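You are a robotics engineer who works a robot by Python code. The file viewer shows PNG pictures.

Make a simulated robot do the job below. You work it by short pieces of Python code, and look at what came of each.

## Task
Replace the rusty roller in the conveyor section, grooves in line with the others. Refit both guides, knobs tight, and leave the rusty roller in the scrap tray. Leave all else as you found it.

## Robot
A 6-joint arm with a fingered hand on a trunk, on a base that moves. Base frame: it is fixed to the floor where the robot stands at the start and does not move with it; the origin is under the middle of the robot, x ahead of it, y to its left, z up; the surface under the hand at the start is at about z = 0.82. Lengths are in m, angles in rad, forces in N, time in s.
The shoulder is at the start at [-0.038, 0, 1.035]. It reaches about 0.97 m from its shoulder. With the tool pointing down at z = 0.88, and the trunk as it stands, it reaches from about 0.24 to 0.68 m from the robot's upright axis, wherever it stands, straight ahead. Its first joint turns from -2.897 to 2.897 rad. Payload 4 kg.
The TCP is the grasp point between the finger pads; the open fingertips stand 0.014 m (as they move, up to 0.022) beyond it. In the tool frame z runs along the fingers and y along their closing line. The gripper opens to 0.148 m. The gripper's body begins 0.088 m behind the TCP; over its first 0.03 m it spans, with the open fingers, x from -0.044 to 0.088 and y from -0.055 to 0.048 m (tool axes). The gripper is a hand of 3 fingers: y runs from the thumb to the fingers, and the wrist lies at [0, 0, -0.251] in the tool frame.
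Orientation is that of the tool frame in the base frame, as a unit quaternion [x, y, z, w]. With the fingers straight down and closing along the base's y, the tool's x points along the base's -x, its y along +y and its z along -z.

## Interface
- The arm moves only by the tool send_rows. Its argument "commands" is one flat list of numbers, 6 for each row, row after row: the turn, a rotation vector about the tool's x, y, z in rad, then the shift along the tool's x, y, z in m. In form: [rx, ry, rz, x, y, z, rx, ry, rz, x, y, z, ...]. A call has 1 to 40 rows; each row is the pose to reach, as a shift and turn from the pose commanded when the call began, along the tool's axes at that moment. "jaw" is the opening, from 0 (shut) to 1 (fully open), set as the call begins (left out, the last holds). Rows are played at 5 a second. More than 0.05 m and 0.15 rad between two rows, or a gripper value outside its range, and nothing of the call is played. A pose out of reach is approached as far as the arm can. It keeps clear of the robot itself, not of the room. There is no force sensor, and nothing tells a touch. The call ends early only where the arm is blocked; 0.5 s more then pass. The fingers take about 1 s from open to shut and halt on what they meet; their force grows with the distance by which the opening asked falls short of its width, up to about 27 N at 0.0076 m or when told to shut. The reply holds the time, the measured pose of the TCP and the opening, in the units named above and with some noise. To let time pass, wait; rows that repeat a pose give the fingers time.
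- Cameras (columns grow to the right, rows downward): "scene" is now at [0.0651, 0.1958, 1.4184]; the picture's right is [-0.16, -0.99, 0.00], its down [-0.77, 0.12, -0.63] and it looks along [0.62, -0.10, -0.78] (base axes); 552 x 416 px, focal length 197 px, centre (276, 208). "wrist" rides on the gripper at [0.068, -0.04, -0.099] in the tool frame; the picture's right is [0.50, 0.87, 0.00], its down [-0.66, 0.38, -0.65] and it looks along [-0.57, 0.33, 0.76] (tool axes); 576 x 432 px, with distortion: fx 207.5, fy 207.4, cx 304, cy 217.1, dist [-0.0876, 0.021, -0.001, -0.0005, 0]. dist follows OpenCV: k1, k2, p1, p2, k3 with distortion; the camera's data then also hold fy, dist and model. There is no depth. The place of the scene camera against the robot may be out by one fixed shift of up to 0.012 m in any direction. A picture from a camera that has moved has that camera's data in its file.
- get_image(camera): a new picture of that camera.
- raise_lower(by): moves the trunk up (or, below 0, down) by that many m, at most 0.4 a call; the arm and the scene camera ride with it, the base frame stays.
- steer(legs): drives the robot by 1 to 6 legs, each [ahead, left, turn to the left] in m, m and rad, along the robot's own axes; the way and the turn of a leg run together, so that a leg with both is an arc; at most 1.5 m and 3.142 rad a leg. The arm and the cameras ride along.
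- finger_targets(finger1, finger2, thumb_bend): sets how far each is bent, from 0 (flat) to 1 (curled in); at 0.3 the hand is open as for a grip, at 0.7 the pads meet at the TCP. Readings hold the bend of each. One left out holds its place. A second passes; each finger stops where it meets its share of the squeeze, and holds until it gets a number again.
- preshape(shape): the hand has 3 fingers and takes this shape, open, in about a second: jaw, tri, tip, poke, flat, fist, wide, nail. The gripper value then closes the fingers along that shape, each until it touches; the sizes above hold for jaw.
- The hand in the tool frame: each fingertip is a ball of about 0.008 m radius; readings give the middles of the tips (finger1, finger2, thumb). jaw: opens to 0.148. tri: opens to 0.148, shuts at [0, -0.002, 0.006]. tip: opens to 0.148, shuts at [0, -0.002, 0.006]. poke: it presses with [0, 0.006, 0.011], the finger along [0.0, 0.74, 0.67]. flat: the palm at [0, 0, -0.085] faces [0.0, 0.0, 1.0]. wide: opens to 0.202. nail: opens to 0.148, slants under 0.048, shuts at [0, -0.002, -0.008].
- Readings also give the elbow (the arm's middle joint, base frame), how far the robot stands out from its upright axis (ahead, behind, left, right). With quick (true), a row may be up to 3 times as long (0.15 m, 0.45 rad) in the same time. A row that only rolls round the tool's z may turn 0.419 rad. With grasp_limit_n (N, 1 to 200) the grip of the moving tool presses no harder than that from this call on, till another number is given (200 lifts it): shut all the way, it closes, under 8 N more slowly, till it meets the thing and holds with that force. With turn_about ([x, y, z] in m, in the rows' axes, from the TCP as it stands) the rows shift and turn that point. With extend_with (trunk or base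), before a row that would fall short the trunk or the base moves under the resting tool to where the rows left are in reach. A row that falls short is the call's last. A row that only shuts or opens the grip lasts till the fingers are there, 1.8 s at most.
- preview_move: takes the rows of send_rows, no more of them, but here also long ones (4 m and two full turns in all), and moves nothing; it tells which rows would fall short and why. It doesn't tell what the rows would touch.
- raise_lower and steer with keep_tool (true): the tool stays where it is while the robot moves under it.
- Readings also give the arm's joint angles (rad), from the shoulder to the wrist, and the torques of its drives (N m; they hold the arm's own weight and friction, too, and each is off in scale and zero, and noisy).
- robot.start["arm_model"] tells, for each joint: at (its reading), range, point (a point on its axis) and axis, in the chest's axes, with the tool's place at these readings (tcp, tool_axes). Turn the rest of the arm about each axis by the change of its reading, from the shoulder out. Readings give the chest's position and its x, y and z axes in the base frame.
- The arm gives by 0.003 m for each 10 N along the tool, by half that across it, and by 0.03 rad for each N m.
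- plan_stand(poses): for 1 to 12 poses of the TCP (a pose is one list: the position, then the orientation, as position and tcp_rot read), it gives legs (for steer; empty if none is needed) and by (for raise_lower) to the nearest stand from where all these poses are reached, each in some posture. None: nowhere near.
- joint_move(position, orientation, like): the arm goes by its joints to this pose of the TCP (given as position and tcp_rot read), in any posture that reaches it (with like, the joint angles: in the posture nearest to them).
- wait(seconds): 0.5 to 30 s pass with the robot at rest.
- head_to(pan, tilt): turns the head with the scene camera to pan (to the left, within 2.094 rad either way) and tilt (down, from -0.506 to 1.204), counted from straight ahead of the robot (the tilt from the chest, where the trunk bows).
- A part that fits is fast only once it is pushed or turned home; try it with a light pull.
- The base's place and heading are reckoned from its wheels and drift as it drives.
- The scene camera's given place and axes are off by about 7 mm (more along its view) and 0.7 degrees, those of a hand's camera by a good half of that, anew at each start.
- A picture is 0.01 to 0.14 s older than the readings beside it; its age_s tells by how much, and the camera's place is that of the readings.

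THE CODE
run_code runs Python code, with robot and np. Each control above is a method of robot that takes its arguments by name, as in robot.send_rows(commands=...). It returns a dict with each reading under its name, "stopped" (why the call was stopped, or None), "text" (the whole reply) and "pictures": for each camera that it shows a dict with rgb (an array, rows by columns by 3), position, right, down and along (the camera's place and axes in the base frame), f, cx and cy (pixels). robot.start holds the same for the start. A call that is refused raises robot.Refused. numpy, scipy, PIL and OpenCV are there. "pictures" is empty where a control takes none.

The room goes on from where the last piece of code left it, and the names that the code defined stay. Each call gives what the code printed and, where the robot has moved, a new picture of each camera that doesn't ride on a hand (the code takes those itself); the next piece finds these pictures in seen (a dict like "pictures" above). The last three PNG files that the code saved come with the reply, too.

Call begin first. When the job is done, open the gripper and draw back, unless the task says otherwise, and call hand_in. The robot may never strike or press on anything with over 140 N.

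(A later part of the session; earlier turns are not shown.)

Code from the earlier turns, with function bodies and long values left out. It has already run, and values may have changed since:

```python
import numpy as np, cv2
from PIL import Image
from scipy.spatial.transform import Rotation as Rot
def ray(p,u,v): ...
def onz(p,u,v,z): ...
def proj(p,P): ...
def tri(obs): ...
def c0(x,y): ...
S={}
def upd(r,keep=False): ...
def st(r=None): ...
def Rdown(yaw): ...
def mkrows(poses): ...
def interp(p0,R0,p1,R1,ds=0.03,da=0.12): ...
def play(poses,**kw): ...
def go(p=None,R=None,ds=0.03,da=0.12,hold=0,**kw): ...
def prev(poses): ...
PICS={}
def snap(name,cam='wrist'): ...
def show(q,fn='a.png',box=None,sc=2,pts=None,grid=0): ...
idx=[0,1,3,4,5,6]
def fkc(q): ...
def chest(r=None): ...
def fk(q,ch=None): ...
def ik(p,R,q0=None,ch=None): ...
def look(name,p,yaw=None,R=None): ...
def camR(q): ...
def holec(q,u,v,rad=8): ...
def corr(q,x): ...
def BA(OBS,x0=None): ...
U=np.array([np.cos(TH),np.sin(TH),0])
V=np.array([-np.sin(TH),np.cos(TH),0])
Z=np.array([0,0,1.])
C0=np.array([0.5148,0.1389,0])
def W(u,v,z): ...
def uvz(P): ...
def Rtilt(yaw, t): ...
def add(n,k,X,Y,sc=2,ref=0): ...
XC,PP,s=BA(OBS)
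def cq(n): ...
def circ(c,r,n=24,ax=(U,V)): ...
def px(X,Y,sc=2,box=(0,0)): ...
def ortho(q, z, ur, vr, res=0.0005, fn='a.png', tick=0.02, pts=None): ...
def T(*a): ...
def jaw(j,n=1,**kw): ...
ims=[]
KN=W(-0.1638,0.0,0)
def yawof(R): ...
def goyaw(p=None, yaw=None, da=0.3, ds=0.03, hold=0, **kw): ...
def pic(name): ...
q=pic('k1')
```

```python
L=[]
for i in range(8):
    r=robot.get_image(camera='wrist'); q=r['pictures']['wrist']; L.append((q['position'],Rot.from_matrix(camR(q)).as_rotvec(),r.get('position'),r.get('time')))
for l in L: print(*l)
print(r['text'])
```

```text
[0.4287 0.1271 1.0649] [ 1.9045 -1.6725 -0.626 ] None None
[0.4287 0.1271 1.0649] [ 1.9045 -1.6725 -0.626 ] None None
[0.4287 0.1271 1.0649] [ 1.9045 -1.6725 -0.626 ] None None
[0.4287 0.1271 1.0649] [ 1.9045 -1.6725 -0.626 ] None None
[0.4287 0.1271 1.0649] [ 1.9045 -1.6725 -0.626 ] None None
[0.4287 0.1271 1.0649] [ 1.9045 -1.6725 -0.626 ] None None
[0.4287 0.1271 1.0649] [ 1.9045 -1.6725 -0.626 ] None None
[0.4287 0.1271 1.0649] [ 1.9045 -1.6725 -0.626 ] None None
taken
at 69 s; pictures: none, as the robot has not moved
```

```python
L=[]
for i in range(8):
    r0=robot.wait(seconds=0.5)
    r=robot.get_image(camera='wrist'); q=r['pictures']['wrist']; R=Rot.from_quat(r0['tcp_rot'])
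    print(q['position'],Rot.from_matrix(camR(q)).as_rotvec(),r0['position'],r0['tcp_rot'],R.inv().apply(q['position']-r0['position']),r0['chest position'],r0['joint angles'])
    L.append(q)
print(S['p'])
g=[cv2.cvtColor(q['rgb'],cv2.COLOR_RGB2GRAY).astype(np.float32)[0:140,150:450] for q in L]
print([np.round(cv2.phaseCorrelate(g[0],x)[0],2) for x in g])
```

```text
[0.4288 0.1271 1.0649] [ 1.9045 -1.6726 -0.6259] [0.3529, 0.1176, 0.9652] [0.981, -0.195, -0.001, 0.0] [ 0.0663 -0.0378 -0.0998] [0.0343, 0.0472, 1.0395] [-0.12, -0.26, 0.0, 2.354, -0.028, 0.864, 2.224]
[0.4288 0.1271 1.0649] [ 1.9045 -1.6725 -0.6259] [0.3529, 0.1176, 0.9652] [0.981, -0.195, -0.001, 0.0] [ 0.0663 -0.0378 -0.0998] [0.0343, 0.0472, 1.0395] [-0.12, -0.26, 0.0, 2.354, -0.028, 0.864, 2.224]
[0.4288 0.1271 1.0649] [ 1.9045 -1.6725 -0.6259] [0.3529, 0.1176, 0.9652] [0.981, -0.195, -0.001, 0.0] [ 0.0663 -0.0378 -0.0998] [0.0343, 0.0472, 1.0395] [-0.12, -0.26, 0.0, 2.354, -0.028, 0.864, 2.224]
[0.4288 0.1271 1.0649] [ 1.9045 -1.6726 -0.6259] [0.3529, 0.1176, 0.9652] [0.981, -0.195, -0.001, 0.0] [ 0.0663 -0.0378 -0.0998] [0.0343, 0.0472, 1.0395] [-0.12, -0.26, 0.0, 2.354, -0.028, 0.864, 2.224]
[0.4288 0.1271 1.0649] [ 1.9045 -1.6726 -0.6259] [0.3529, 0.1176, 0.9652] [0.981, -0.195, -0.001, 0.0] [ 0.0663 -0.0378 -0.0998] [0.0343, 0.0472, 1.0395] [-0.12, -0.26, 0.0, 2.354, -0.028, 0.864, 2.224]
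[0.4288 0.1271 1.0649] [ 1.9045 -1.6725 -0.6259] [0.3529, 0.1176, 0.9652] [0.981, -0.195, -0.001, 0.0] [ 0.0663 -0.0378 -0.0998] [0.0343, 0.0472, 1.0395] [-0.12, -0.26, 0.0, 2.354, -0.028, 0.864, 2.224]
[0.4288 0.1271 1.0649] [ 1.9045 -1.6725 -0.6259] [0.3529, 0.1176, 0.9652] [0.981, -0.195, -0.001, 0.0] [ 0.0663 -0.0378 -0.0998] [0.0343, 0.0472, 1.0395] [-0.12, -0.26, 0.0, 2.354, -0.028, 0.864, 2.224]
[0.4288 0.1271 1.0649] [ 1.9045 -1.6726 -0.6259] [0.3529, 0.1176, 0.9652] [0.981, -0.195, -0.001, 0.0] [ 0.0663 -0.0378 -0.0998] [0.0343, 0.0472, 1.0395] [-0.12, -0.26, 0.0, 2.354, -0.028, 0.864, 2.224]
[0.3523 0.1184 0.965 ]
[array([0., 0.]), array([0.05, 0.05]), array([ 0.  , -0.03]), array([0.03, 0.01]), array([0.01, 0.03]), array([0.  , 0.01]), array([ 0.01, -0.  ]), array([0.06, 0.01])]
at 73 s; pictures: scene
```

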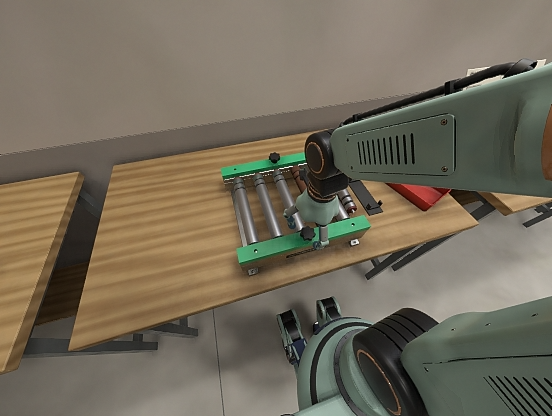

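```python
Mp=np.array([0.0684,-0.0395,-0.099]); 
MR=Rot.from_matrix(np.array([[0.5,0.866,0],[-0.6546,0.3778,-0.6549],[-0.5671,0.3273,0.7558]]).T)
def toolc(q):
    R=Rot.from_matrix(camR(q))*MR.inv(); return q['position']-R.apply(Mp),R
for n in ['w%d'%i for i in range(1,12)]+['k1']:
    q=PICS[n]; p,R=toolc(q); print(n,'vs read',(p-q['tcp'][0])*1000,'vs cmd',(p-q['cmd'][0])*1000,(R*q['cmd'][1].inv()).as_rotvec()*1000)
def ball(q,c,r=0.008,n=16):
    d=c-q['position']; d/=np.linalg.norm(d); a=np.cross(d,Z+0.01);a/=np.linalg.norm(a);b=np.cross(d,a)
    return circ(c,r,n,(a,b))
def tipsW(n,tips=None):
    p,R=toolc(PICS[n]); tips=np.array(S['r']['fingertips'] if tips is None else tips); return p+R.apply(tips)
q=cq('w1'); tp=tipsW('w1',[[0.0711,0.0411,0.006],[-0.0711,0.0411,0.006],[0,-0.0821,0.006]])
show(q,'a.png',box=(110,100,510,310),sc=3,pts=np.vstack([ball(q,t) for t in tp]))
def star(c,ph,r0=0.0192,a=0.0018,n=56): 
    t=np.arange(n)*2*np.pi/n
    return c+((r0+a*np.cos(7*t))*np.cos(t+ph))[:,None]*U+((r0+a*np.cos(7*t))*np.sin(t+ph))[:,None]*V
ims=[ortho(cq(n),0.939,(-0.2,-0.13),(-0.035,0.035),res=0.0002,fn=None,tick=0.01,pts=[(-0.1638,0)]+[tuple(x[:2]) for x in uvz(circ(KN,0.021))]) for n in ['w3','w4','w5','w9','w10','k1']]
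Image.fromarray(np.vstack([np.hstack(ims[:3]),np.hstack(ims[3:])])).save('b.png')
```

```text
w1 vs read [-1.4964 -0.8911  0.4112] vs cmd [-2.0964 -1.2911 -0.0888] [-0.7256  2.4513  2.8029]
w2 vs read [-0.4763  0.847   1.3244] vs cmd [0.0237 1.447  0.2244] [-6.4745  0.1716  4.371 ]
w3 vs read [ 0.0742 -0.8145  1.232 ] vs cmd [-0.0258 -0.2145  0.832 ] [-2.3985 -1.6886 -0.7486]
w4 vs read [ 0.3968  0.8196 -0.7369] vs cmd [-0.6032 -0.7804 -0.6369] [ 0.7866 -2.8901  4.0856]
w5 vs read [-2.1117 -1.6656  0.725 ] vs cmd [-1.1117 -1.2656  0.525 ] [2.3524 0.6141 1.6321]
w6 vs read [-1.253 -1.731  0.485] vs cmd [-0.953 -3.031  1.485] [ 0.8821 -0.0808  0.6103]
w7 vs read [-0.868  -0.4093 -0.3319] vs cmd [-0.868  -0.7093  0.7681] [-3.3694 -0.3559 -0.1437]
w8 vs read [-1.5411 -1.6933  1.374 ] vs cmd [-1.7411 -2.7933  1.074 ] [-1.0691  5.32   -0.4213]
w9 vs read [-1.6931 -0.5939 -0.1373] vs cmd [-2.8931 -2.8939 -0.2373] [0.7264 5.6905 1.1306]
w10 vs read [-1.1738 -0.1026  0.0454] vs cmd [-3.5176 -1.1821 -0.0546] [-1.3908  1.7894  0.0796]
w11 vs read [-0.7532 -0.9144 -0.8748] vs cmd [-1.8621 -1.6111 -1.0748] [-0.2388 -0.6642 -2.4724]
k1 vs read [-2.7133 -0.4407  1.1538] vs cmd [-2.0015 -1.3377  0.9538] [1.3308 0.8551 3.8508]
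at 73 s; pictures: a.png, b.png
```

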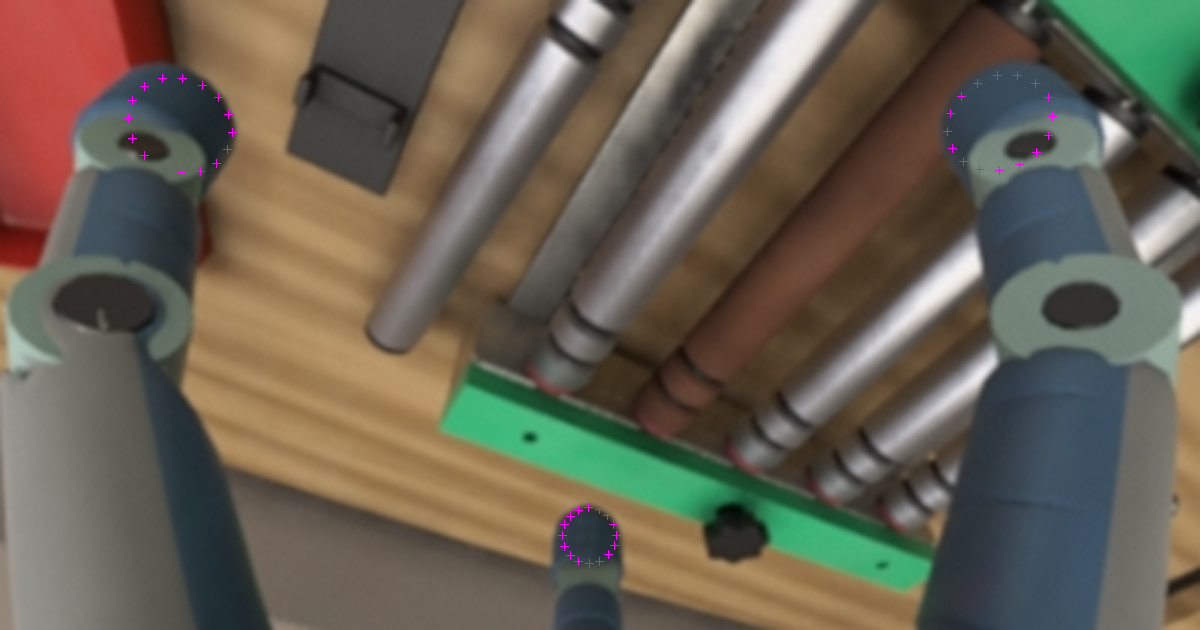

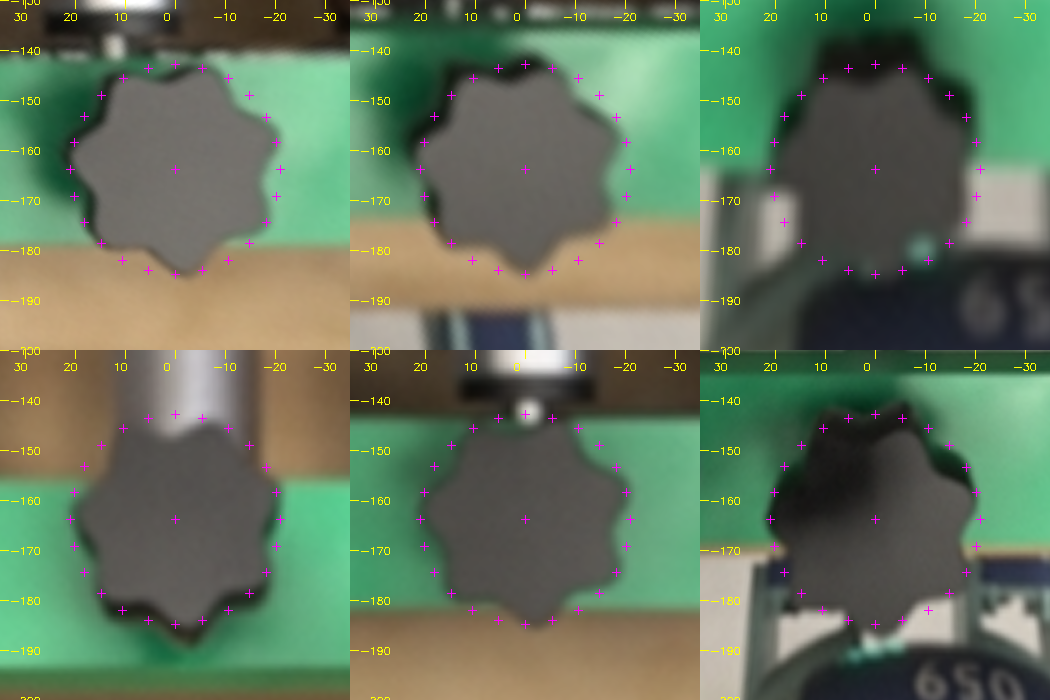

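```python
KN=W(-0.1643,0.0,0);KF=W(0.1638,0,0)
BI=np.array([0.0011,0.0007,-0.0004])
def here():
    q=robot.get_image(camera='wrist')['pictures']['wrist']; return toolc(q)
def servo(P,n=2,tol=0.0005,axes=(1,1,1)):
    for i in range(n):
        p,R=here(); e=(P-p)*np.array(axes)
        if np.linalg.norm(e)<tol: break
        go(S['p']+e*0.9,hold=1)
    p,R=here(); print('servo err mm',(p-P)*1000)
goyaw(KN+BI+0.965*Z,-4.2); goyaw(KN+BI+0.938*Z,ds=0.01); servo(KN+0.938*Z); q=pic('k2'); st()
a=show(q,None,box=(200,120,410,300),sc=3,grid=20,pts=circ(KN+0.939*Z,0.021))
r=jaw(0.0,2); st(); print(r['fingertips']); q=pic('k3')
b=show(q,None,box=(200,120,410,300),sc=3,grid=20,pts=circ(KN+0.939*Z,0.021))
Image.fromarray(np.hstack([a,b])).save('a.png'); print(here()[0]-KN)
```

```text
servo err mm [-0.5539  0.3839  0.7574]
t 76.3 stop None pos [0.3511, 0.1193, 0.9376] q [0.863, -0.505, 0.0, 0.001] w 0.0738 bend [0.5, 0.5, 0.5] 
  J [-0.126, -0.209, 0.0, 2.396, -0.037, 0.773, 2.902] T [-0.4, -6.84, 0.07, -6.15, -0.02, 0.12, 0.02] base [0.1047, 0.0558, 0.12] trunk [-0.185, 0.131]
t 79.1 stop None pos [0.3522, 0.1195, 0.938] q [0.863, -0.505, 0.0, 0.002] w 0.0378 bend [0.61, 0.61, 0.59] 
  J [-0.126, -0.208, 0.0, 2.396, -0.037, 0.771, 2.902] T [-0.5, -7.14, 0.08, -6.74, -0.14, -0.04, 0.03] base [0.1047, 0.0558, 0.12] trunk [-0.185, 0.131]
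[[0.0227, 0.0124, 0.0063], [-0.0217, 0.0117, 0.0052], [-0.0002, -0.0278, 0.0055]]
[-0.0004  0.0004  0.9381]
at 80 s; pictures: scene, a.png
```

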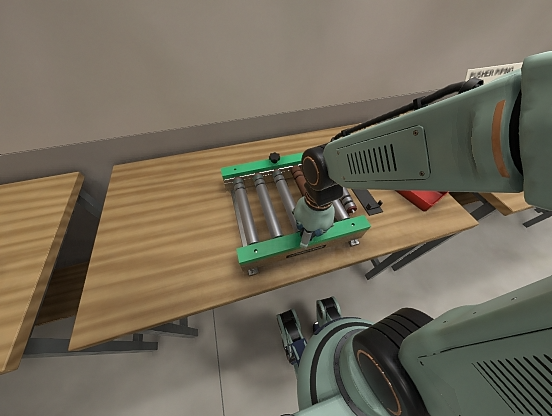

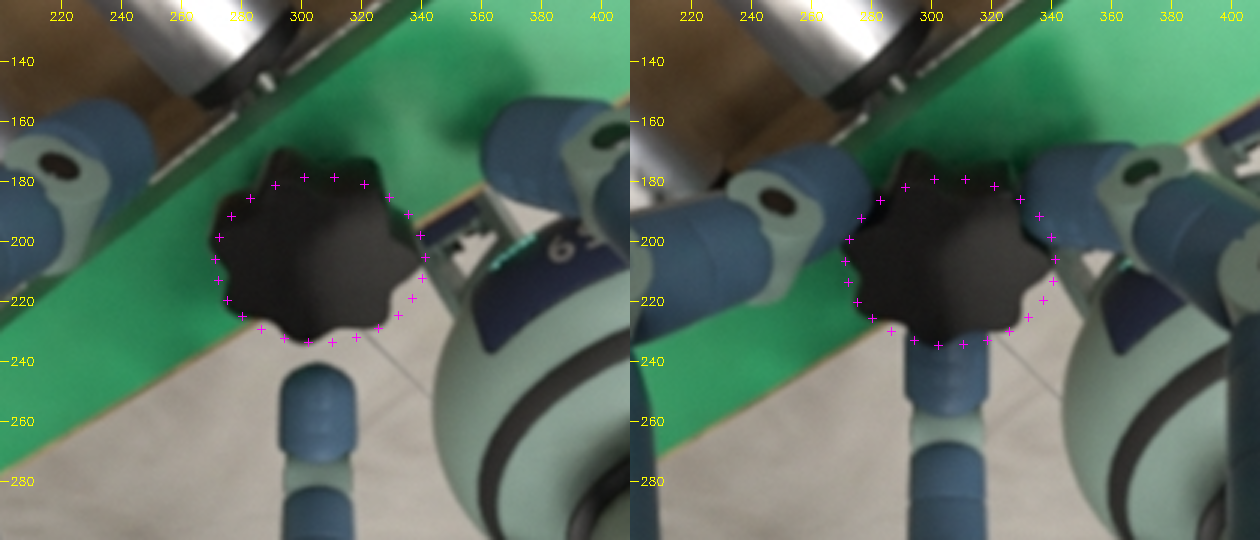

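```python
def crop(q,box=(220,130,390,280),sc=2,pts=None): return show(q,None,box=box,sc=sc,pts=pts)
def sheet(ims,fn='a.png',nc=4):
    ims=list(ims)
    while len(ims)%nc and len(ims)>nc: ims.append(np.zeros_like(ims[0]))
    Image.fromarray(np.vstack([np.hstack(ims[i:i+nc]) for i in range(0,len(ims),nc)])).save(fn)
def brief(c=None):
    r=S['r']; p,R=here()
    print('yaw cmd %.3f meas %.3f'%(S['yaw'],S['yaw']+((yawof(R)-S['yaw']+np.pi)%(2*np.pi)-np.pi)),'p',(p-(0 if c is None else c))*1000,'w',r['grip_width'],'T',r['joint torques'],'tipz',[t[2] for t in r['fingertips']],r['stopped'])
ims=[crop(cq('k3'))]
for d in [0.1,0.1,0.2,0.3,0.4,0.5,0.5]:
    r=goyaw(yaw=S['yaw']+d,da=0.1); brief(KN); ims.append(crop(snap('t')))
    if r['stopped']: break
sheet(ims)
```

```text
yaw cmd -4.100 meas -4.105 p [ -0.2925   0.1738 937.0363] w 0.0378 T [0.21, -8.5, 0.19, -6.95, -0.01, 0.07, -0.06] tipz [0.0059, 0.0045, 0.005] None
yaw cmd -4.000 meas -4.002 p [ -0.5145   0.0797 938.2014] w 0.0377 T [-0.21, -8.92, 0.24, -7.97, -0.07, 0.07, -0.01] tipz [0.0059, 0.0045, 0.005] None
yaw cmd -3.800 meas -3.798 p [  0.4704  -0.9791 938.4373] w 0.0375 T [-0.6, -7.93, 0.32, -7.75, -0.05, 0.02, -0.08] tipz [0.0061, 0.0057, 0.005] None
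yaw cmd -3.500 meas -3.502 p [ -1.2706  -0.413  939.3559] w 0.0375 T [-0.66, -7.8, 0.12, -6.9, -0.03, 0.09, -0.06] tipz [0.0061, 0.0043, 0.005] None
yaw cmd -3.100 meas -3.097 p [ -1.0201  -0.6409 936.8409] w 0.0376 T [0.08, -7.34, 0.28, -5.65, -0.14, 0.79, -0.04] tipz [0.0061, 0.0043, 0.005] None
yaw cmd -2.600 meas -2.596 p [ -0.7693   1.3734 937.1799] w 0.0369 T [-1.12, -7.89, 0.18, -5.48, 0.2, 0.73, -0.04] tipz [0.0066, 0.0043, 0.0056] None
yaw cmd -2.100 meas -2.103 p [ -0.688   -0.1724 938.0418] w 0.0369 T [-0.76, -7.26, 0.23, -5.67, 0.23, 0.93, -0.04] tipz [0.0066, 0.0043, 0.0056] None
at 88 s; pictures: scene, a.png
```

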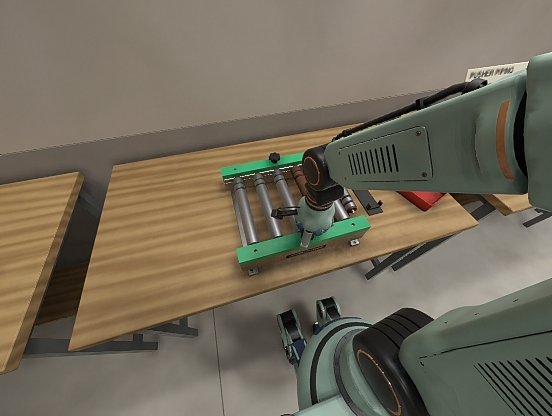

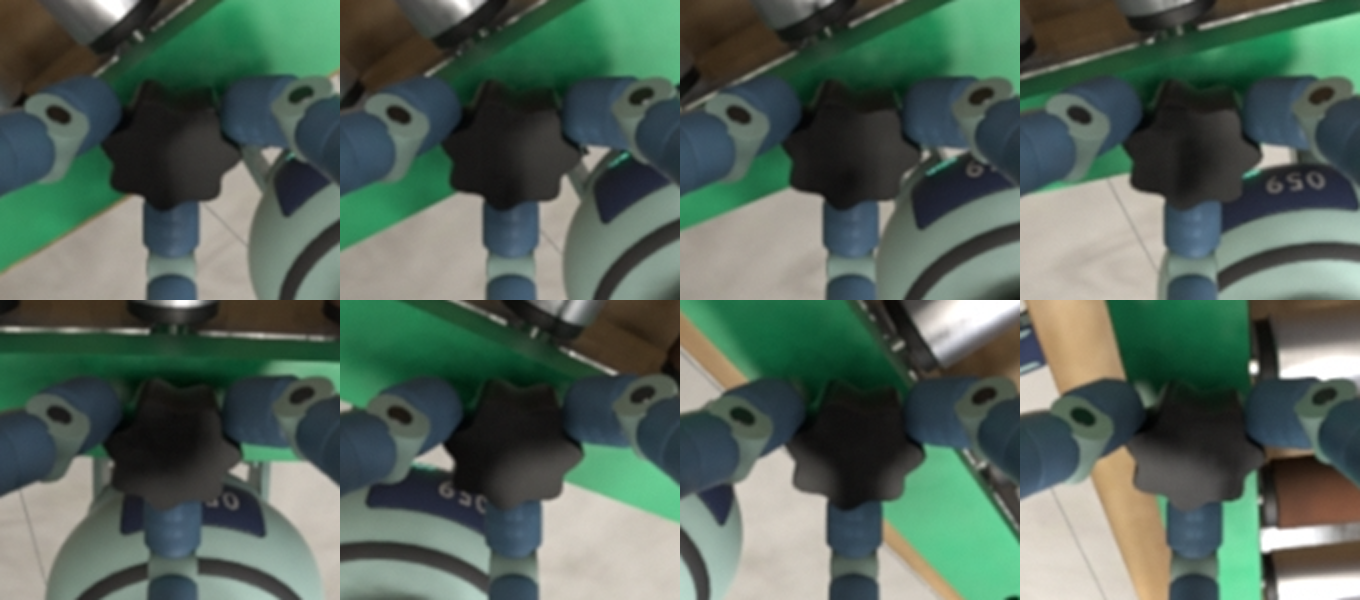

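```python
ims=[]
for d in [1.1,1.1,1.2]:
    go(S['p']+0.0003*Z)
    r=goyaw(yaw=S['yaw']+d,da=0.25); brief(KN); ims.append(crop(snap('t')))
    if r['stopped']: break
st()
for dz in [0.001,0.001,0.001,0.001]:
    go(S['p']+dz*Z,hold=1); brief(KN); ims.append(crop(snap('t')))
sheet(ims)
print(S['p']-KN)
```

```text
yaw cmd -1.000 meas -0.997 p [  0.1504   0.2838 938.9854] w 0.0363 T [-1.21, -7.5, 0.14, -6.19, 0.2, 0.89, 0.0] tipz [0.0061, 0.0048, 0.0056] None
yaw cmd 0.100 meas 0.099 p [  1.0101  -0.0492 938.417 ] w 0.0363 T [-0.89, -7.29, 0.26, -5.56, -0.01, 0.96, -0.07] tipz [0.006, 0.0048, 0.0056] None
yaw cmd 1.300 meas 1.300 p [ -0.1313   0.6639 939.3903] w 0.0366 T [-0.16, -8.68, 0.13, -4.95, -0.21, 1.53, -0.01] tipz [0.006, 0.0047, 0.0056] None
t 93.4 stop None pos [0.3528, 0.1205, 0.9393] q [-0.605, 0.796, -0.003, -0.001] w 0.0366 bend [0.61, 0.61, 0.6] 
  J [-0.129, -0.211, 0.0, 2.395, -0.04, 0.773, -2.59] T [-0.16, -8.68, 0.13, -4.95, -0.21, 1.53, -0.01] base [0.1047, 0.0558, 0.12] trunk [-0.185, 0.131]
yaw cmd 1.300 meas 1.302 p [ -0.0309   0.6403 939.4882] w 0.0366 T [0.16, -9.88, 0.27, -7.05, -0.24, 1.24, -0.01] tipz [0.0054, 0.0047, 0.0056] None
yaw cmd 1.300 meas 1.301 p [  0.2629  -0.3469 940.7562] w 0.0366 T [-0.04, -9.2, 0.04, -6.7, -0.29, 1.14, -0.04] tipz [0.0054, 0.0047, 0.0056] None
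yaw cmd 1.300 meas 1.301 p [  0.2349  -0.3497 940.8596] w 0.0366 T [-0.14, -9.7, 0.24, -7.21, -0.33, 1.22, -0.03] tipz [0.0056, 0.0047, 0.0056] None
yaw cmd 1.300 meas 1.301 p [  0.2041  -0.3618 941.0563] w 0.0366 T [-0.09, -10.77, 0.07, -7.91, -0.37, 1.24, 0.01] tipz [0.0056, 0.0047, 0.0056] None
[0.0002 0.0015 0.943 ]
at 95 s; pictures: scene, a.png
```

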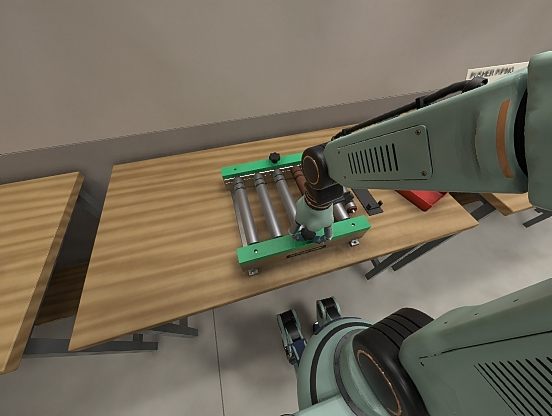

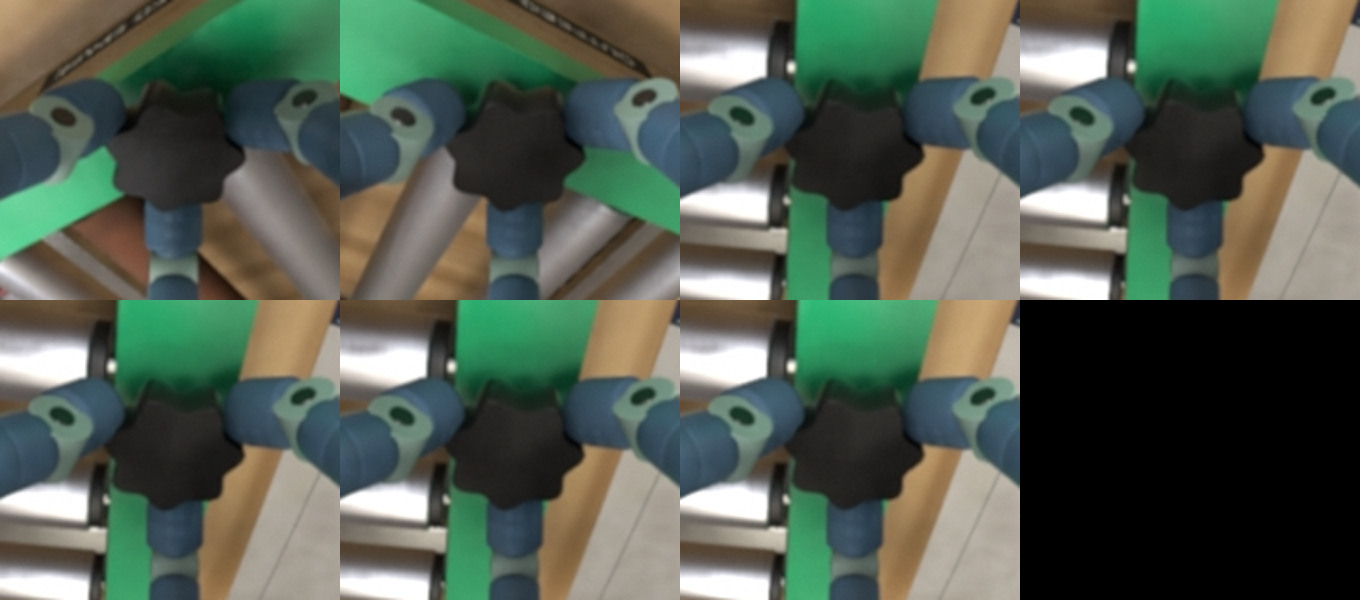

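```python
def jac(q):
    p0,R0=fk(q); J=[]
    for i in idx:
        qq=np.array(q,float); qq[i]+=1e-5; p,R=fk(qq); J.append(np.r_[(p-p0)/1e-5,(R*R0.inv()).as_rotvec()/1e-5])
    return np.array(J).T
def force(T0,r=None):
    # force that the tool exerts, from the change of torques
    r=r or S['r']; J=jac(r['joint angles']); d=(np.array(r['joint torques'])-np.array(T0))[idx]
    wt=np.array([1/.5,1/.7,1/.6,1/.15,1/.12,0])
    return np.round(np.linalg.lstsq(J[:3].T*wt[:,None],d*wt,rcond=None)[0],1)
cK=KN+BI*[1,1,0]*0.5
go(cK+0.939*Z,hold=1)
jaw(0.45); q=pic('k4'); a=crop(q,pts=circ(KN+0.939*Z,0.021),sc=3); brief(KN)
goyaw(yaw=-4.2,da=0.4); q=pic('k5'); b=crop(q,pts=circ(KN+0.939*Z,0.021),sc=3); brief(KN)
sheet([crop(cq('k2'),pts=circ(KN+0.939*Z,0.021),sc=3),a,b])
```

```text
yaw cmd 1.300 meas 1.298 p [  0.3709  -2.1294 939.3601] w 0.0665 T [-0.22, -6.78, 0.13, -6.12, -0.05, 0.01, 0.01] tipz [0.0058, 0.0059, 0.0053] None
yaw cmd -4.200 meas -4.196 p [ -1.3608  -0.9499 940.1635] w 0.0665 T [-0.01, -7.6, 0.05, -5.84, -0.01, 0.0, 0.03] tipz [0.0058, 0.0059, 0.0053] None
at 102 s; pictures: scene, a.png
```

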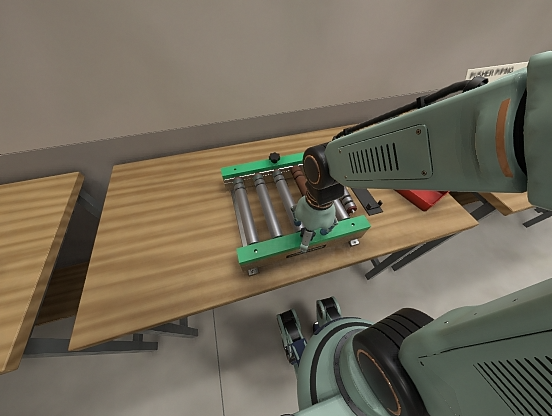

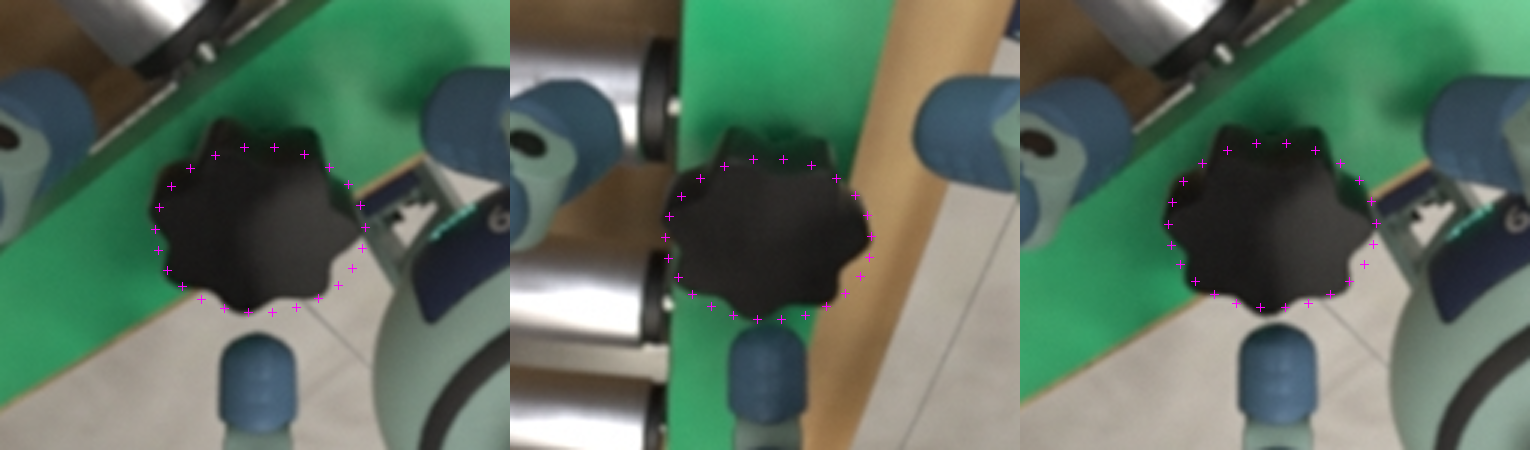

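```python
def turn(y1,dz,n=4,da=0.3,c=None,verbose=False):
    y0=S['yaw']
    for k in range(1,n+1):
        p=S['p']+dz/n*Z; p0=S['p'].copy(); ya=S['yaw']; yb=y0+(y1-y0)*k/n
        m=int(np.ceil(abs(yb-ya)/0.14))
        r=play([(p0+(p-p0)*j/m,Rdown(ya+(yb-ya)*j/m)) for j in range(1,m+1)]); S['yaw']=yb
        if verbose: brief(c)
        if r['stopped']: break
    return r
def zm(): return 0.5*(here()[0][2]+S['pm'][2])
def pulltest(T0,d=0.005):
    z0=zm(); go(S['p']+d*Z,ds=0.002,hold=1); z1=zm()
    print('pull: rose %.1f of %.1f mm; cmd-meas %.1f; force'%((z1-z0)*1000,d*1000,(S['p'][2]-z1)*1000),force(T0),'w',S['r']['grip_width'])
    return S['p'][2]-z1
go(cK+0.9395*Z,hold=1); T0=S['r']['joint torques']
jaw(0,2); ims=[crop(snap('t'))]; brief(KN)
turn(1.3,0.0015,c=KN,verbose=True); ims.append(crop(snap('t')))
pulltest(T0); ims.append(crop(snap('t'))); sheet(ims)
```

```text
yaw cmd -4.200 meas -4.196 p [ -0.8113  -1.222  939.6406] w 0.038 T [-0.53, -7.88, 0.15, -6.18, 0.07, 0.58, 0.02] tipz [0.0059, 0.0053, 0.0051] None
yaw cmd -2.825 meas -2.826 p [  1.3376  -0.2728 939.0089] w 0.0372 T [0.25, -7.14, -0.01, -4.39, -0.12, 1.78, -0.05] tipz [0.006, 0.0053, 0.0051] None
yaw cmd -1.450 meas -1.449 p [ -1.536    0.6487 938.5084] w 0.0369 T [1.87, -7.38, 0.38, -4.3, -1.36, 1.55, -0.02] tipz [0.0058, 0.0047, 0.0051] None
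yaw cmd -0.075 meas -0.074 p [ -1.1521  -0.5785 939.4292] w 0.0369 T [0.72, -8.13, 0.28, -7.49, -0.59, -0.11, -0.04] tipz [0.0062, 0.0047, 0.0051] None
yaw cmd 1.300 meas 1.298 p [ -0.5985  -1.9726 940.5424] w 0.037 T [-0.95, -8.31, 0.21, -5.8, 0.12, 0.71, -0.01] tipz [0.0062, 0.0056, 0.0051] None
dev [-0.0005 -0.0011 -0.0049] 0.002
pull: rose 0.7 of 5.0 mm; cmd-meas 4.7; force [-4.3 -0.1 16. ] w 0.037
at 115 s; pictures: scene, a.png
```

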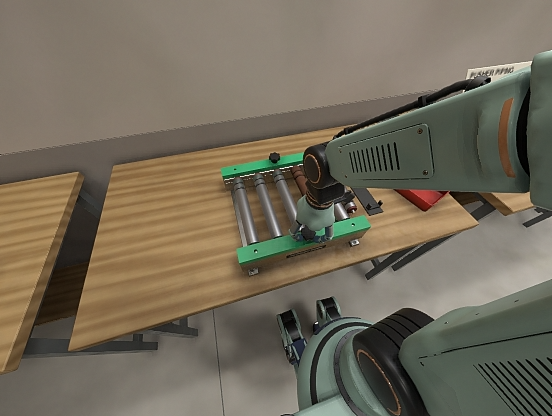

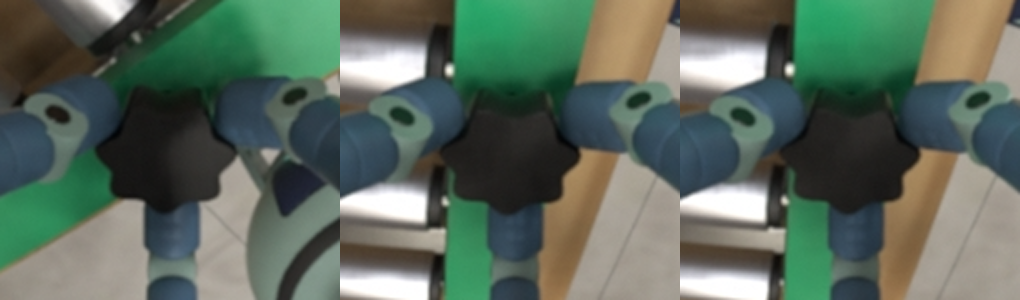

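```python
def unscrew_stroke(c,z,y0=-4.2,y1=1.3,first=False):
    if not first:
        go(c+z*Z,hold=1); jaw(0.45); goyaw(yaw=y0,da=0.4)
    else: go(c+z*Z,hold=1)
    T0=S['r']['joint torques']; a=crop(snap('t'))
    jaw(0,2); print('grip',S['r']['grip_width'])
    r=turn(y1,0.0012,n=2); b=crop(snap('t')); print('force after turn',force(T0))
    lag=pulltest(T0,0.004)
    return lag,[a,crop(snap('t'))]
ims=[]; zK=0.9405; NST=2
for i in range(2):
    lag,im=unscrew_stroke(cK,zK); ims+=im; zK+=0.0011; NST+=1
    if lag<0.002: break
sheet(ims); print(NST,zK)
```

```text
grip 0.0366
force after turn [-0.1 -0.5  8.5]
pull: rose -0.0 of 4.0 mm; cmd-meas 3.8; force [ 2.8 -1.4 14.7] w 0.0368
grip 0.039
force after turn [ 2.4 -1.1  3.2]
dev [-0.0006 -0.0015 -0.0041] 0.007
pull: rose 0.1 of 4.0 mm; cmd-meas 4.2; force [ 2.7 -0.9 14.7] w 0.0381
4 0.9427
at 151 s; pictures: scene, a.png
```

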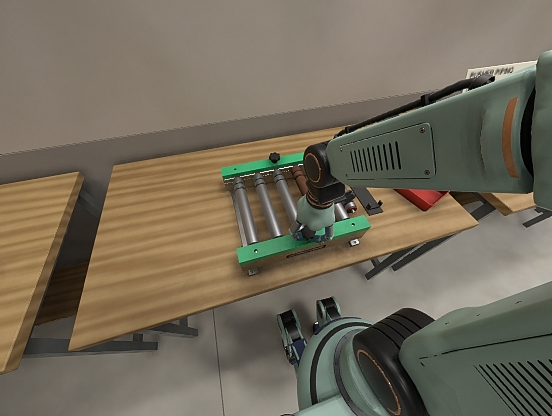

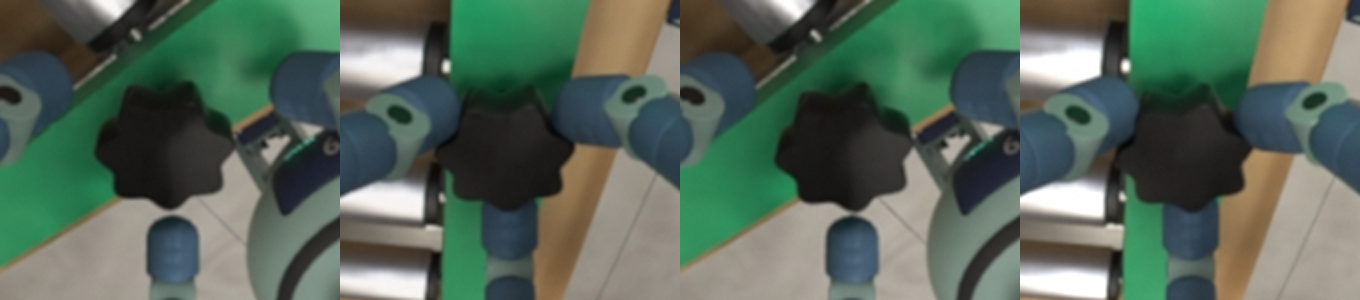

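```python
ims=[]
for i in range(2):
    lag,im=unscrew_stroke(cK,zK); ims+=im; zK+=0.0011; NST+=1
    if lag<0.002: break
sheet(ims); print(NST,zK)
```

```text
grip 0.0381
force after turn [ 0.1 -2.6 -0.6]
pull: rose 3.6 of 4.0 mm; cmd-meas -0.8; force [ 0.1 -0.7 -1.4] w 0.0382
5 0.9438
at 168 s; pictures: scene, a.png
```

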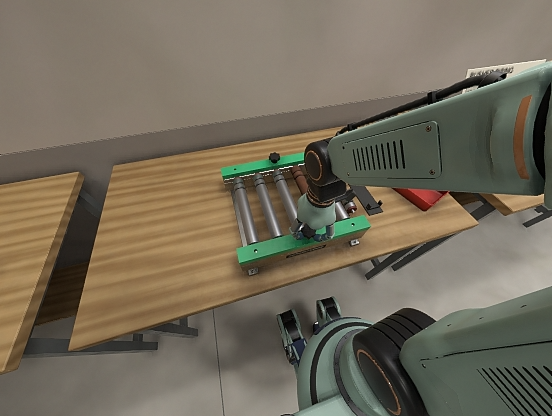

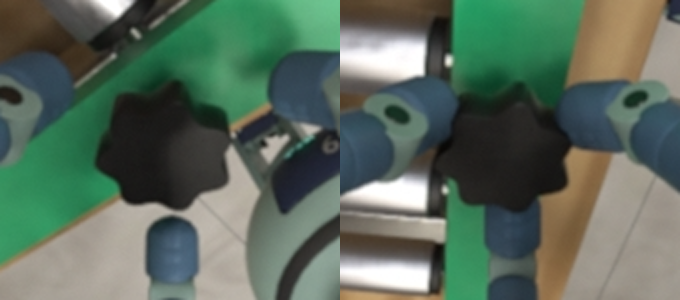

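```python
T0=S['r']['joint torques']; ims=[]
for dz in [0.005,0.008,0.012,0.02]:
    go(S['p']+dz*Z,ds=0.004,hold=1); brief(KN); print(force(T0)); ims.append(crop(snap('t'),box=(220,80,390,280)))
sheet(ims)
q=snap('s','scene'); show(q,'b.png',box=(260,170,360,260),sc=8)
```

```text
yaw cmd 1.300 meas 1.296 p [ -0.2452  -2.6174 951.8116] w 0.0382 T [-0.15, -6.36, 0.27, -6.76, -0.02, 0.11, -0.04] tipz [0.0051, 0.0047, 0.005] None
[-0.3  0.2  1.6]
yaw cmd 1.300 meas 1.298 p [  0.0902  -1.7451 961.3804] w 0.0382 T [-0.42, -6.77, 0.19, -6.9, -0.06, 0.17, -0.05] tipz [0.0045, 0.0047, 0.005] None
[-0.6  0.1  2.7]
yaw cmd 1.300 meas 1.298 p [ -0.2125  -1.1847 973.473 ] w 0.0382 T [-0.27, -5.75, -0.02, -6.89, -0.06, 0.1, -0.03] tipz [0.0045, 0.0047, 0.005] None
[-0.2  0.1  0.8]
yaw cmd 1.300 meas 1.297 p [ -0.3452  -1.3392 994.1721] w 0.0383 T [-0.21, -5.69, 0.26, -7.02, -0.03, 0.09, -0.03] tipz [0.0045, 0.0054, 0.005] None
[-0.2  0.2  1. ]
at 173 s; pictures: scene, a.png, b.png
```

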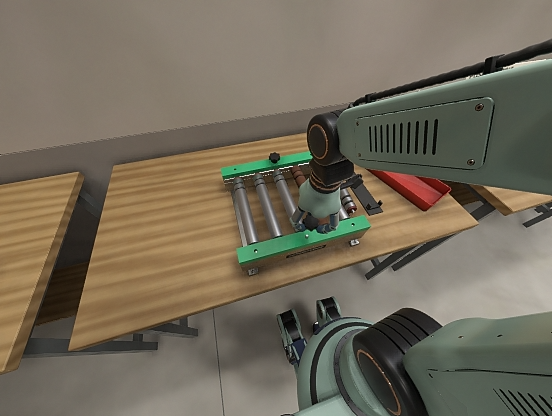

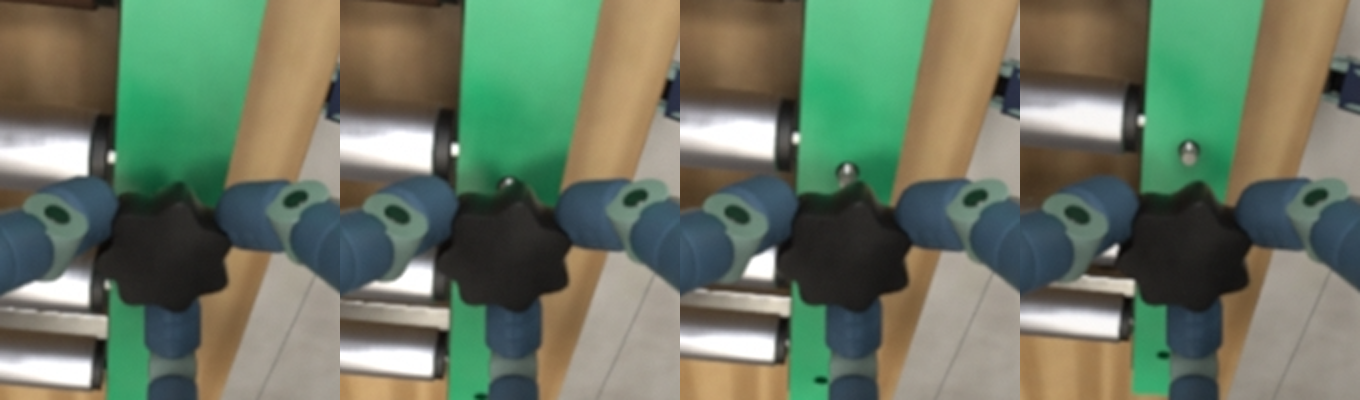

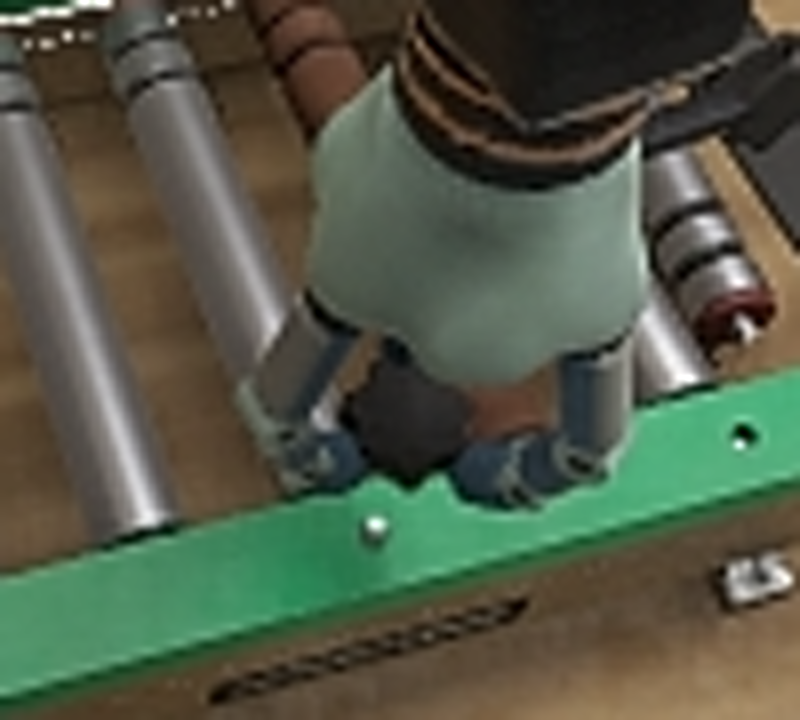

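```python
PK1=W(-0.15,0.49,0);PK2=W(-0.065,0.49,0)
print(ik(PK1+0.85*Z,Rdown(0.3)),ik(PK2+0.95*Z,Rdown(0.3)))
go(S['p']+0.02*Z); goyaw(W(-0.12,0.25,1.0),0.6); goyaw(PK1+0.97*Z,0.3); goyaw(PK1+0.87*Z)
q=pic('t'); show(q,'a.png',sc=1.5)
go(PK1+0.855*Z,ds=0.005,hold=1); T0=S['r']['joint torques']; brief(PK1)
for z in [0.852,0.850,0.848,0.8465,0.845]:
    go(PK1+z*Z,hold=1); F=force(T0); print(z,round(zm(),4),F)
    if F[2]<-3.5: break
```

```text
(array([-1.0626,  0.7192,  0.    ,  1.36  , -0.1946,  0.9802, -0.5833]), np.float64(4.301149716174197e-11)) (array([-0.9724,  0.7485,  0.    ,  0.9691, -0.1574,  1.3218, -0.7446]), np.float64(1.5031742380585727e-12))
dev [-0.0024 -0.0009 -0.0034] 0.005
yaw cmd 0.300 meas 0.304 p [ -1.6254  -2.2629 854.3837] w 0.0382 T [-3.97, -21.8, 0.12, -6.94, -0.01, 0.1, 0.01] tipz [0.0045, 0.0049, 0.0042] None
0.852 0.8509 [ 0.1 -0.3 -0.2]
0.85 0.8486 [ 0.1 -0.2 -0.1]
0.848 0.847 [ 0.2 -0.2 -0.8]
0.8465 0.8452 [ 0.2 -0.4 -2.4]
0.845 0.8451 [ 0.  -0.7 -3.3]
at 186 s; pictures: scene, a.png
```

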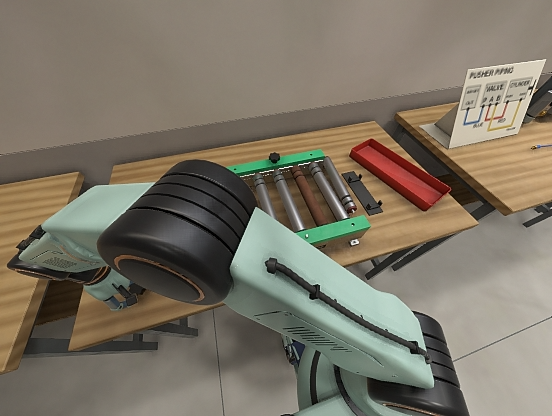

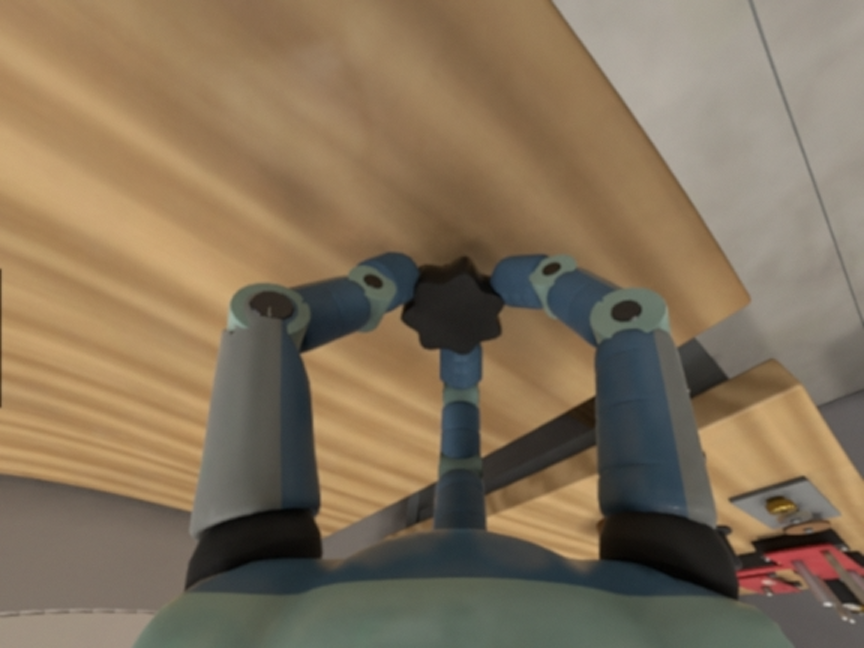

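```python
go(PK1+0.8435*Z,hold=1); print(round(zm(),4),force(T0))
go(PK1+0.8455*Z,hold=1); print(round(zm(),4),force(T0))
ims=[crop(snap('t'))]
for j in [0.24,0.29,0.45]:
    jaw(j,2); ims.append(crop(snap('t'))); print(S['r']['grip_width'])
go(PK1+0.90*Z,ds=0.01); ims.append(crop(pic('pk1'),box=(220,80,390,230)))
sheet(ims,nc=5)
goyaw(PK1+1.0*Z); goyaw(W(-0.16,0.03,1.0),-1.97); goyaw(W(-0.164,0.0,0.97)); q=pic('st1'); show(q,'b.png',box=(230,90,380,230),sc=6,grid=10)
goyaw(yaw=-0.4); q=pic('st2'); show(q,'c.png',box=(230,90,380,230),sc=6,grid=10)
```

```text
0.8448 [ 0.2 -0.2 -7.1]
0.845 [ 0.2 -0.3 -3.6]
0.0382
0.0421
0.0667
at 202 s; pictures: scene, a.png, b.png, c.png
```

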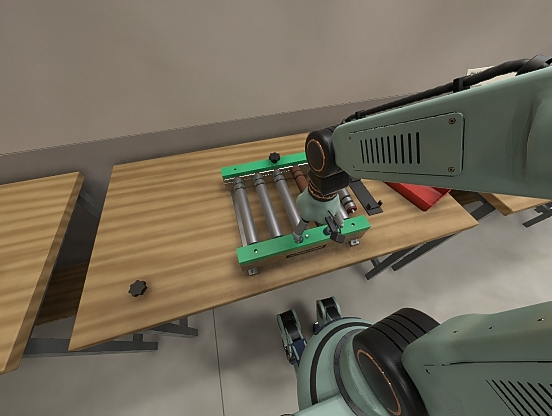

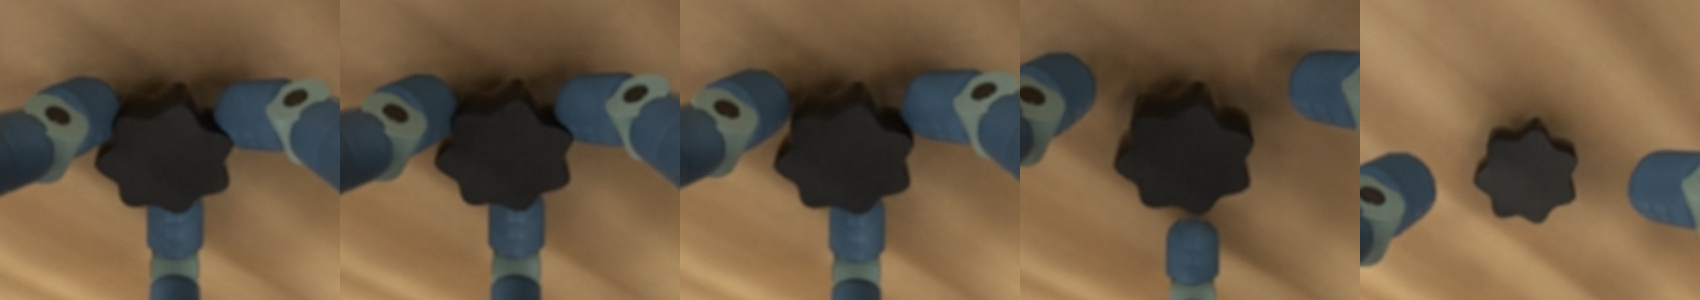

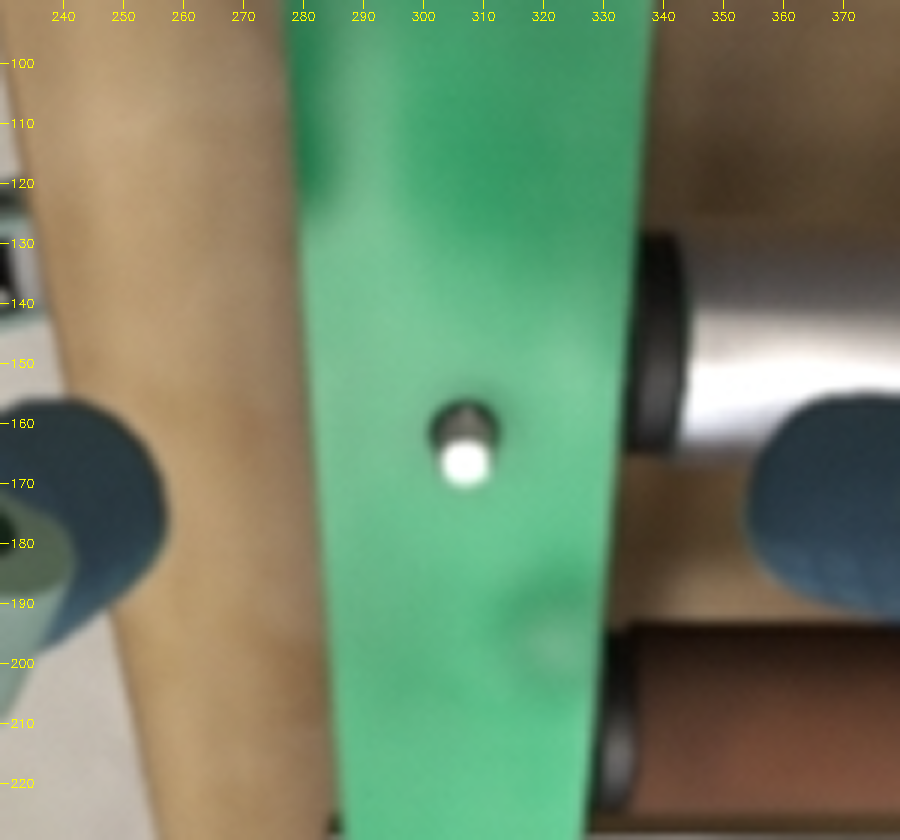

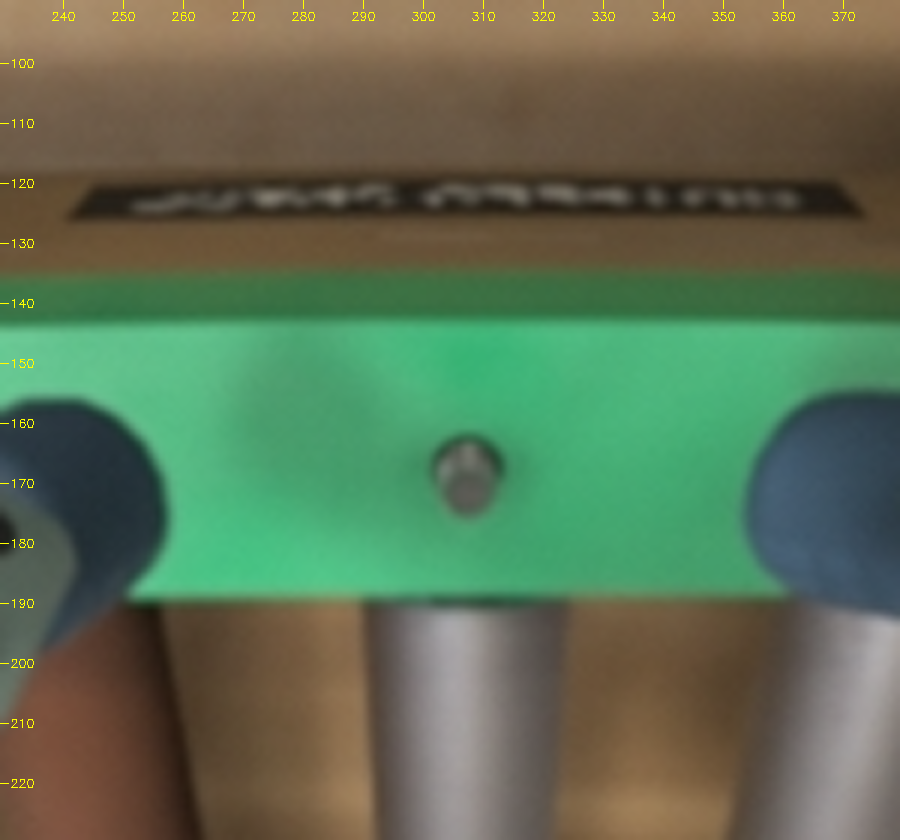

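```python
P,e=tri([(cq('st1'),306.8,166.5),(cq('st2'),307.4,171.6)]); print('stud top',uvz(P),e)
print('hole',uvz(onz(cq('st1'),306.8,161.5,0.911)),uvz(onz(cq('st2'),307.4,167.5,0.911)))
goyaw(W(-0.1,0,1.0)); goyaw(KF+BI+0.99*Z,-0.4); goyaw(KF+BI+0.965*Z); a=pic('f1')
goyaw(yaw=-1.97); b=pic('f2'); goyaw(yaw=-3.54); c=pic('f3'); st()
ims=[ortho(cq(n),0.939,(0.13,0.2),(-0.035,0.035),res=0.0002,fn=None,tick=0.01,pts=[(0.1638,0)]+[tuple(x[:2]) for x in uvz(circ(KF,0.021))]) for n in ['f1','f2','f3','w6','w7','w8']]
sheet(ims,nc=3)
for n in ['f1','f2','f3']: print((toolc(PICS[n])[0]-PICS[n]['cmd'][0])*1000,(PICS[n]['tcp'][0]-PICS[n]['cmd'][0])*1000)
```

```text
stud top [-0.1638 -0.0008  0.9184] [0.0004, 0.0004]
hole [-0.1635 -0.0003  0.911 ] [-0.164  -0.0005  0.911 ]
t 209.6 stop None pos [0.678, 0.1587, 0.9644] q [0.98, -0.199, -0.002, 0.002] w 0.0667 bend [0.52, 0.52, 0.52] 
  J [-0.056, 0.567, 0.0, 1.122, -0.012, 1.272, 2.152] T [-0.52, -21.83, 0.17, -7.63, -0.04, 0.1, -0.03] base [0.1047, 0.0558, 0.12] trunk [-0.185, 0.131]
[-3.3409 -0.6967  0.4357] [-0.8117  0.397  -0.7   ]
[-1.6002 -2.1376  1.3665] [-0.8117 -1.803   0.9   ]
[-0.7489 -1.3555  1.2738] [-0.4117 -1.403  -0.2   ]
at 210 s; pictures: scene, a.png
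```

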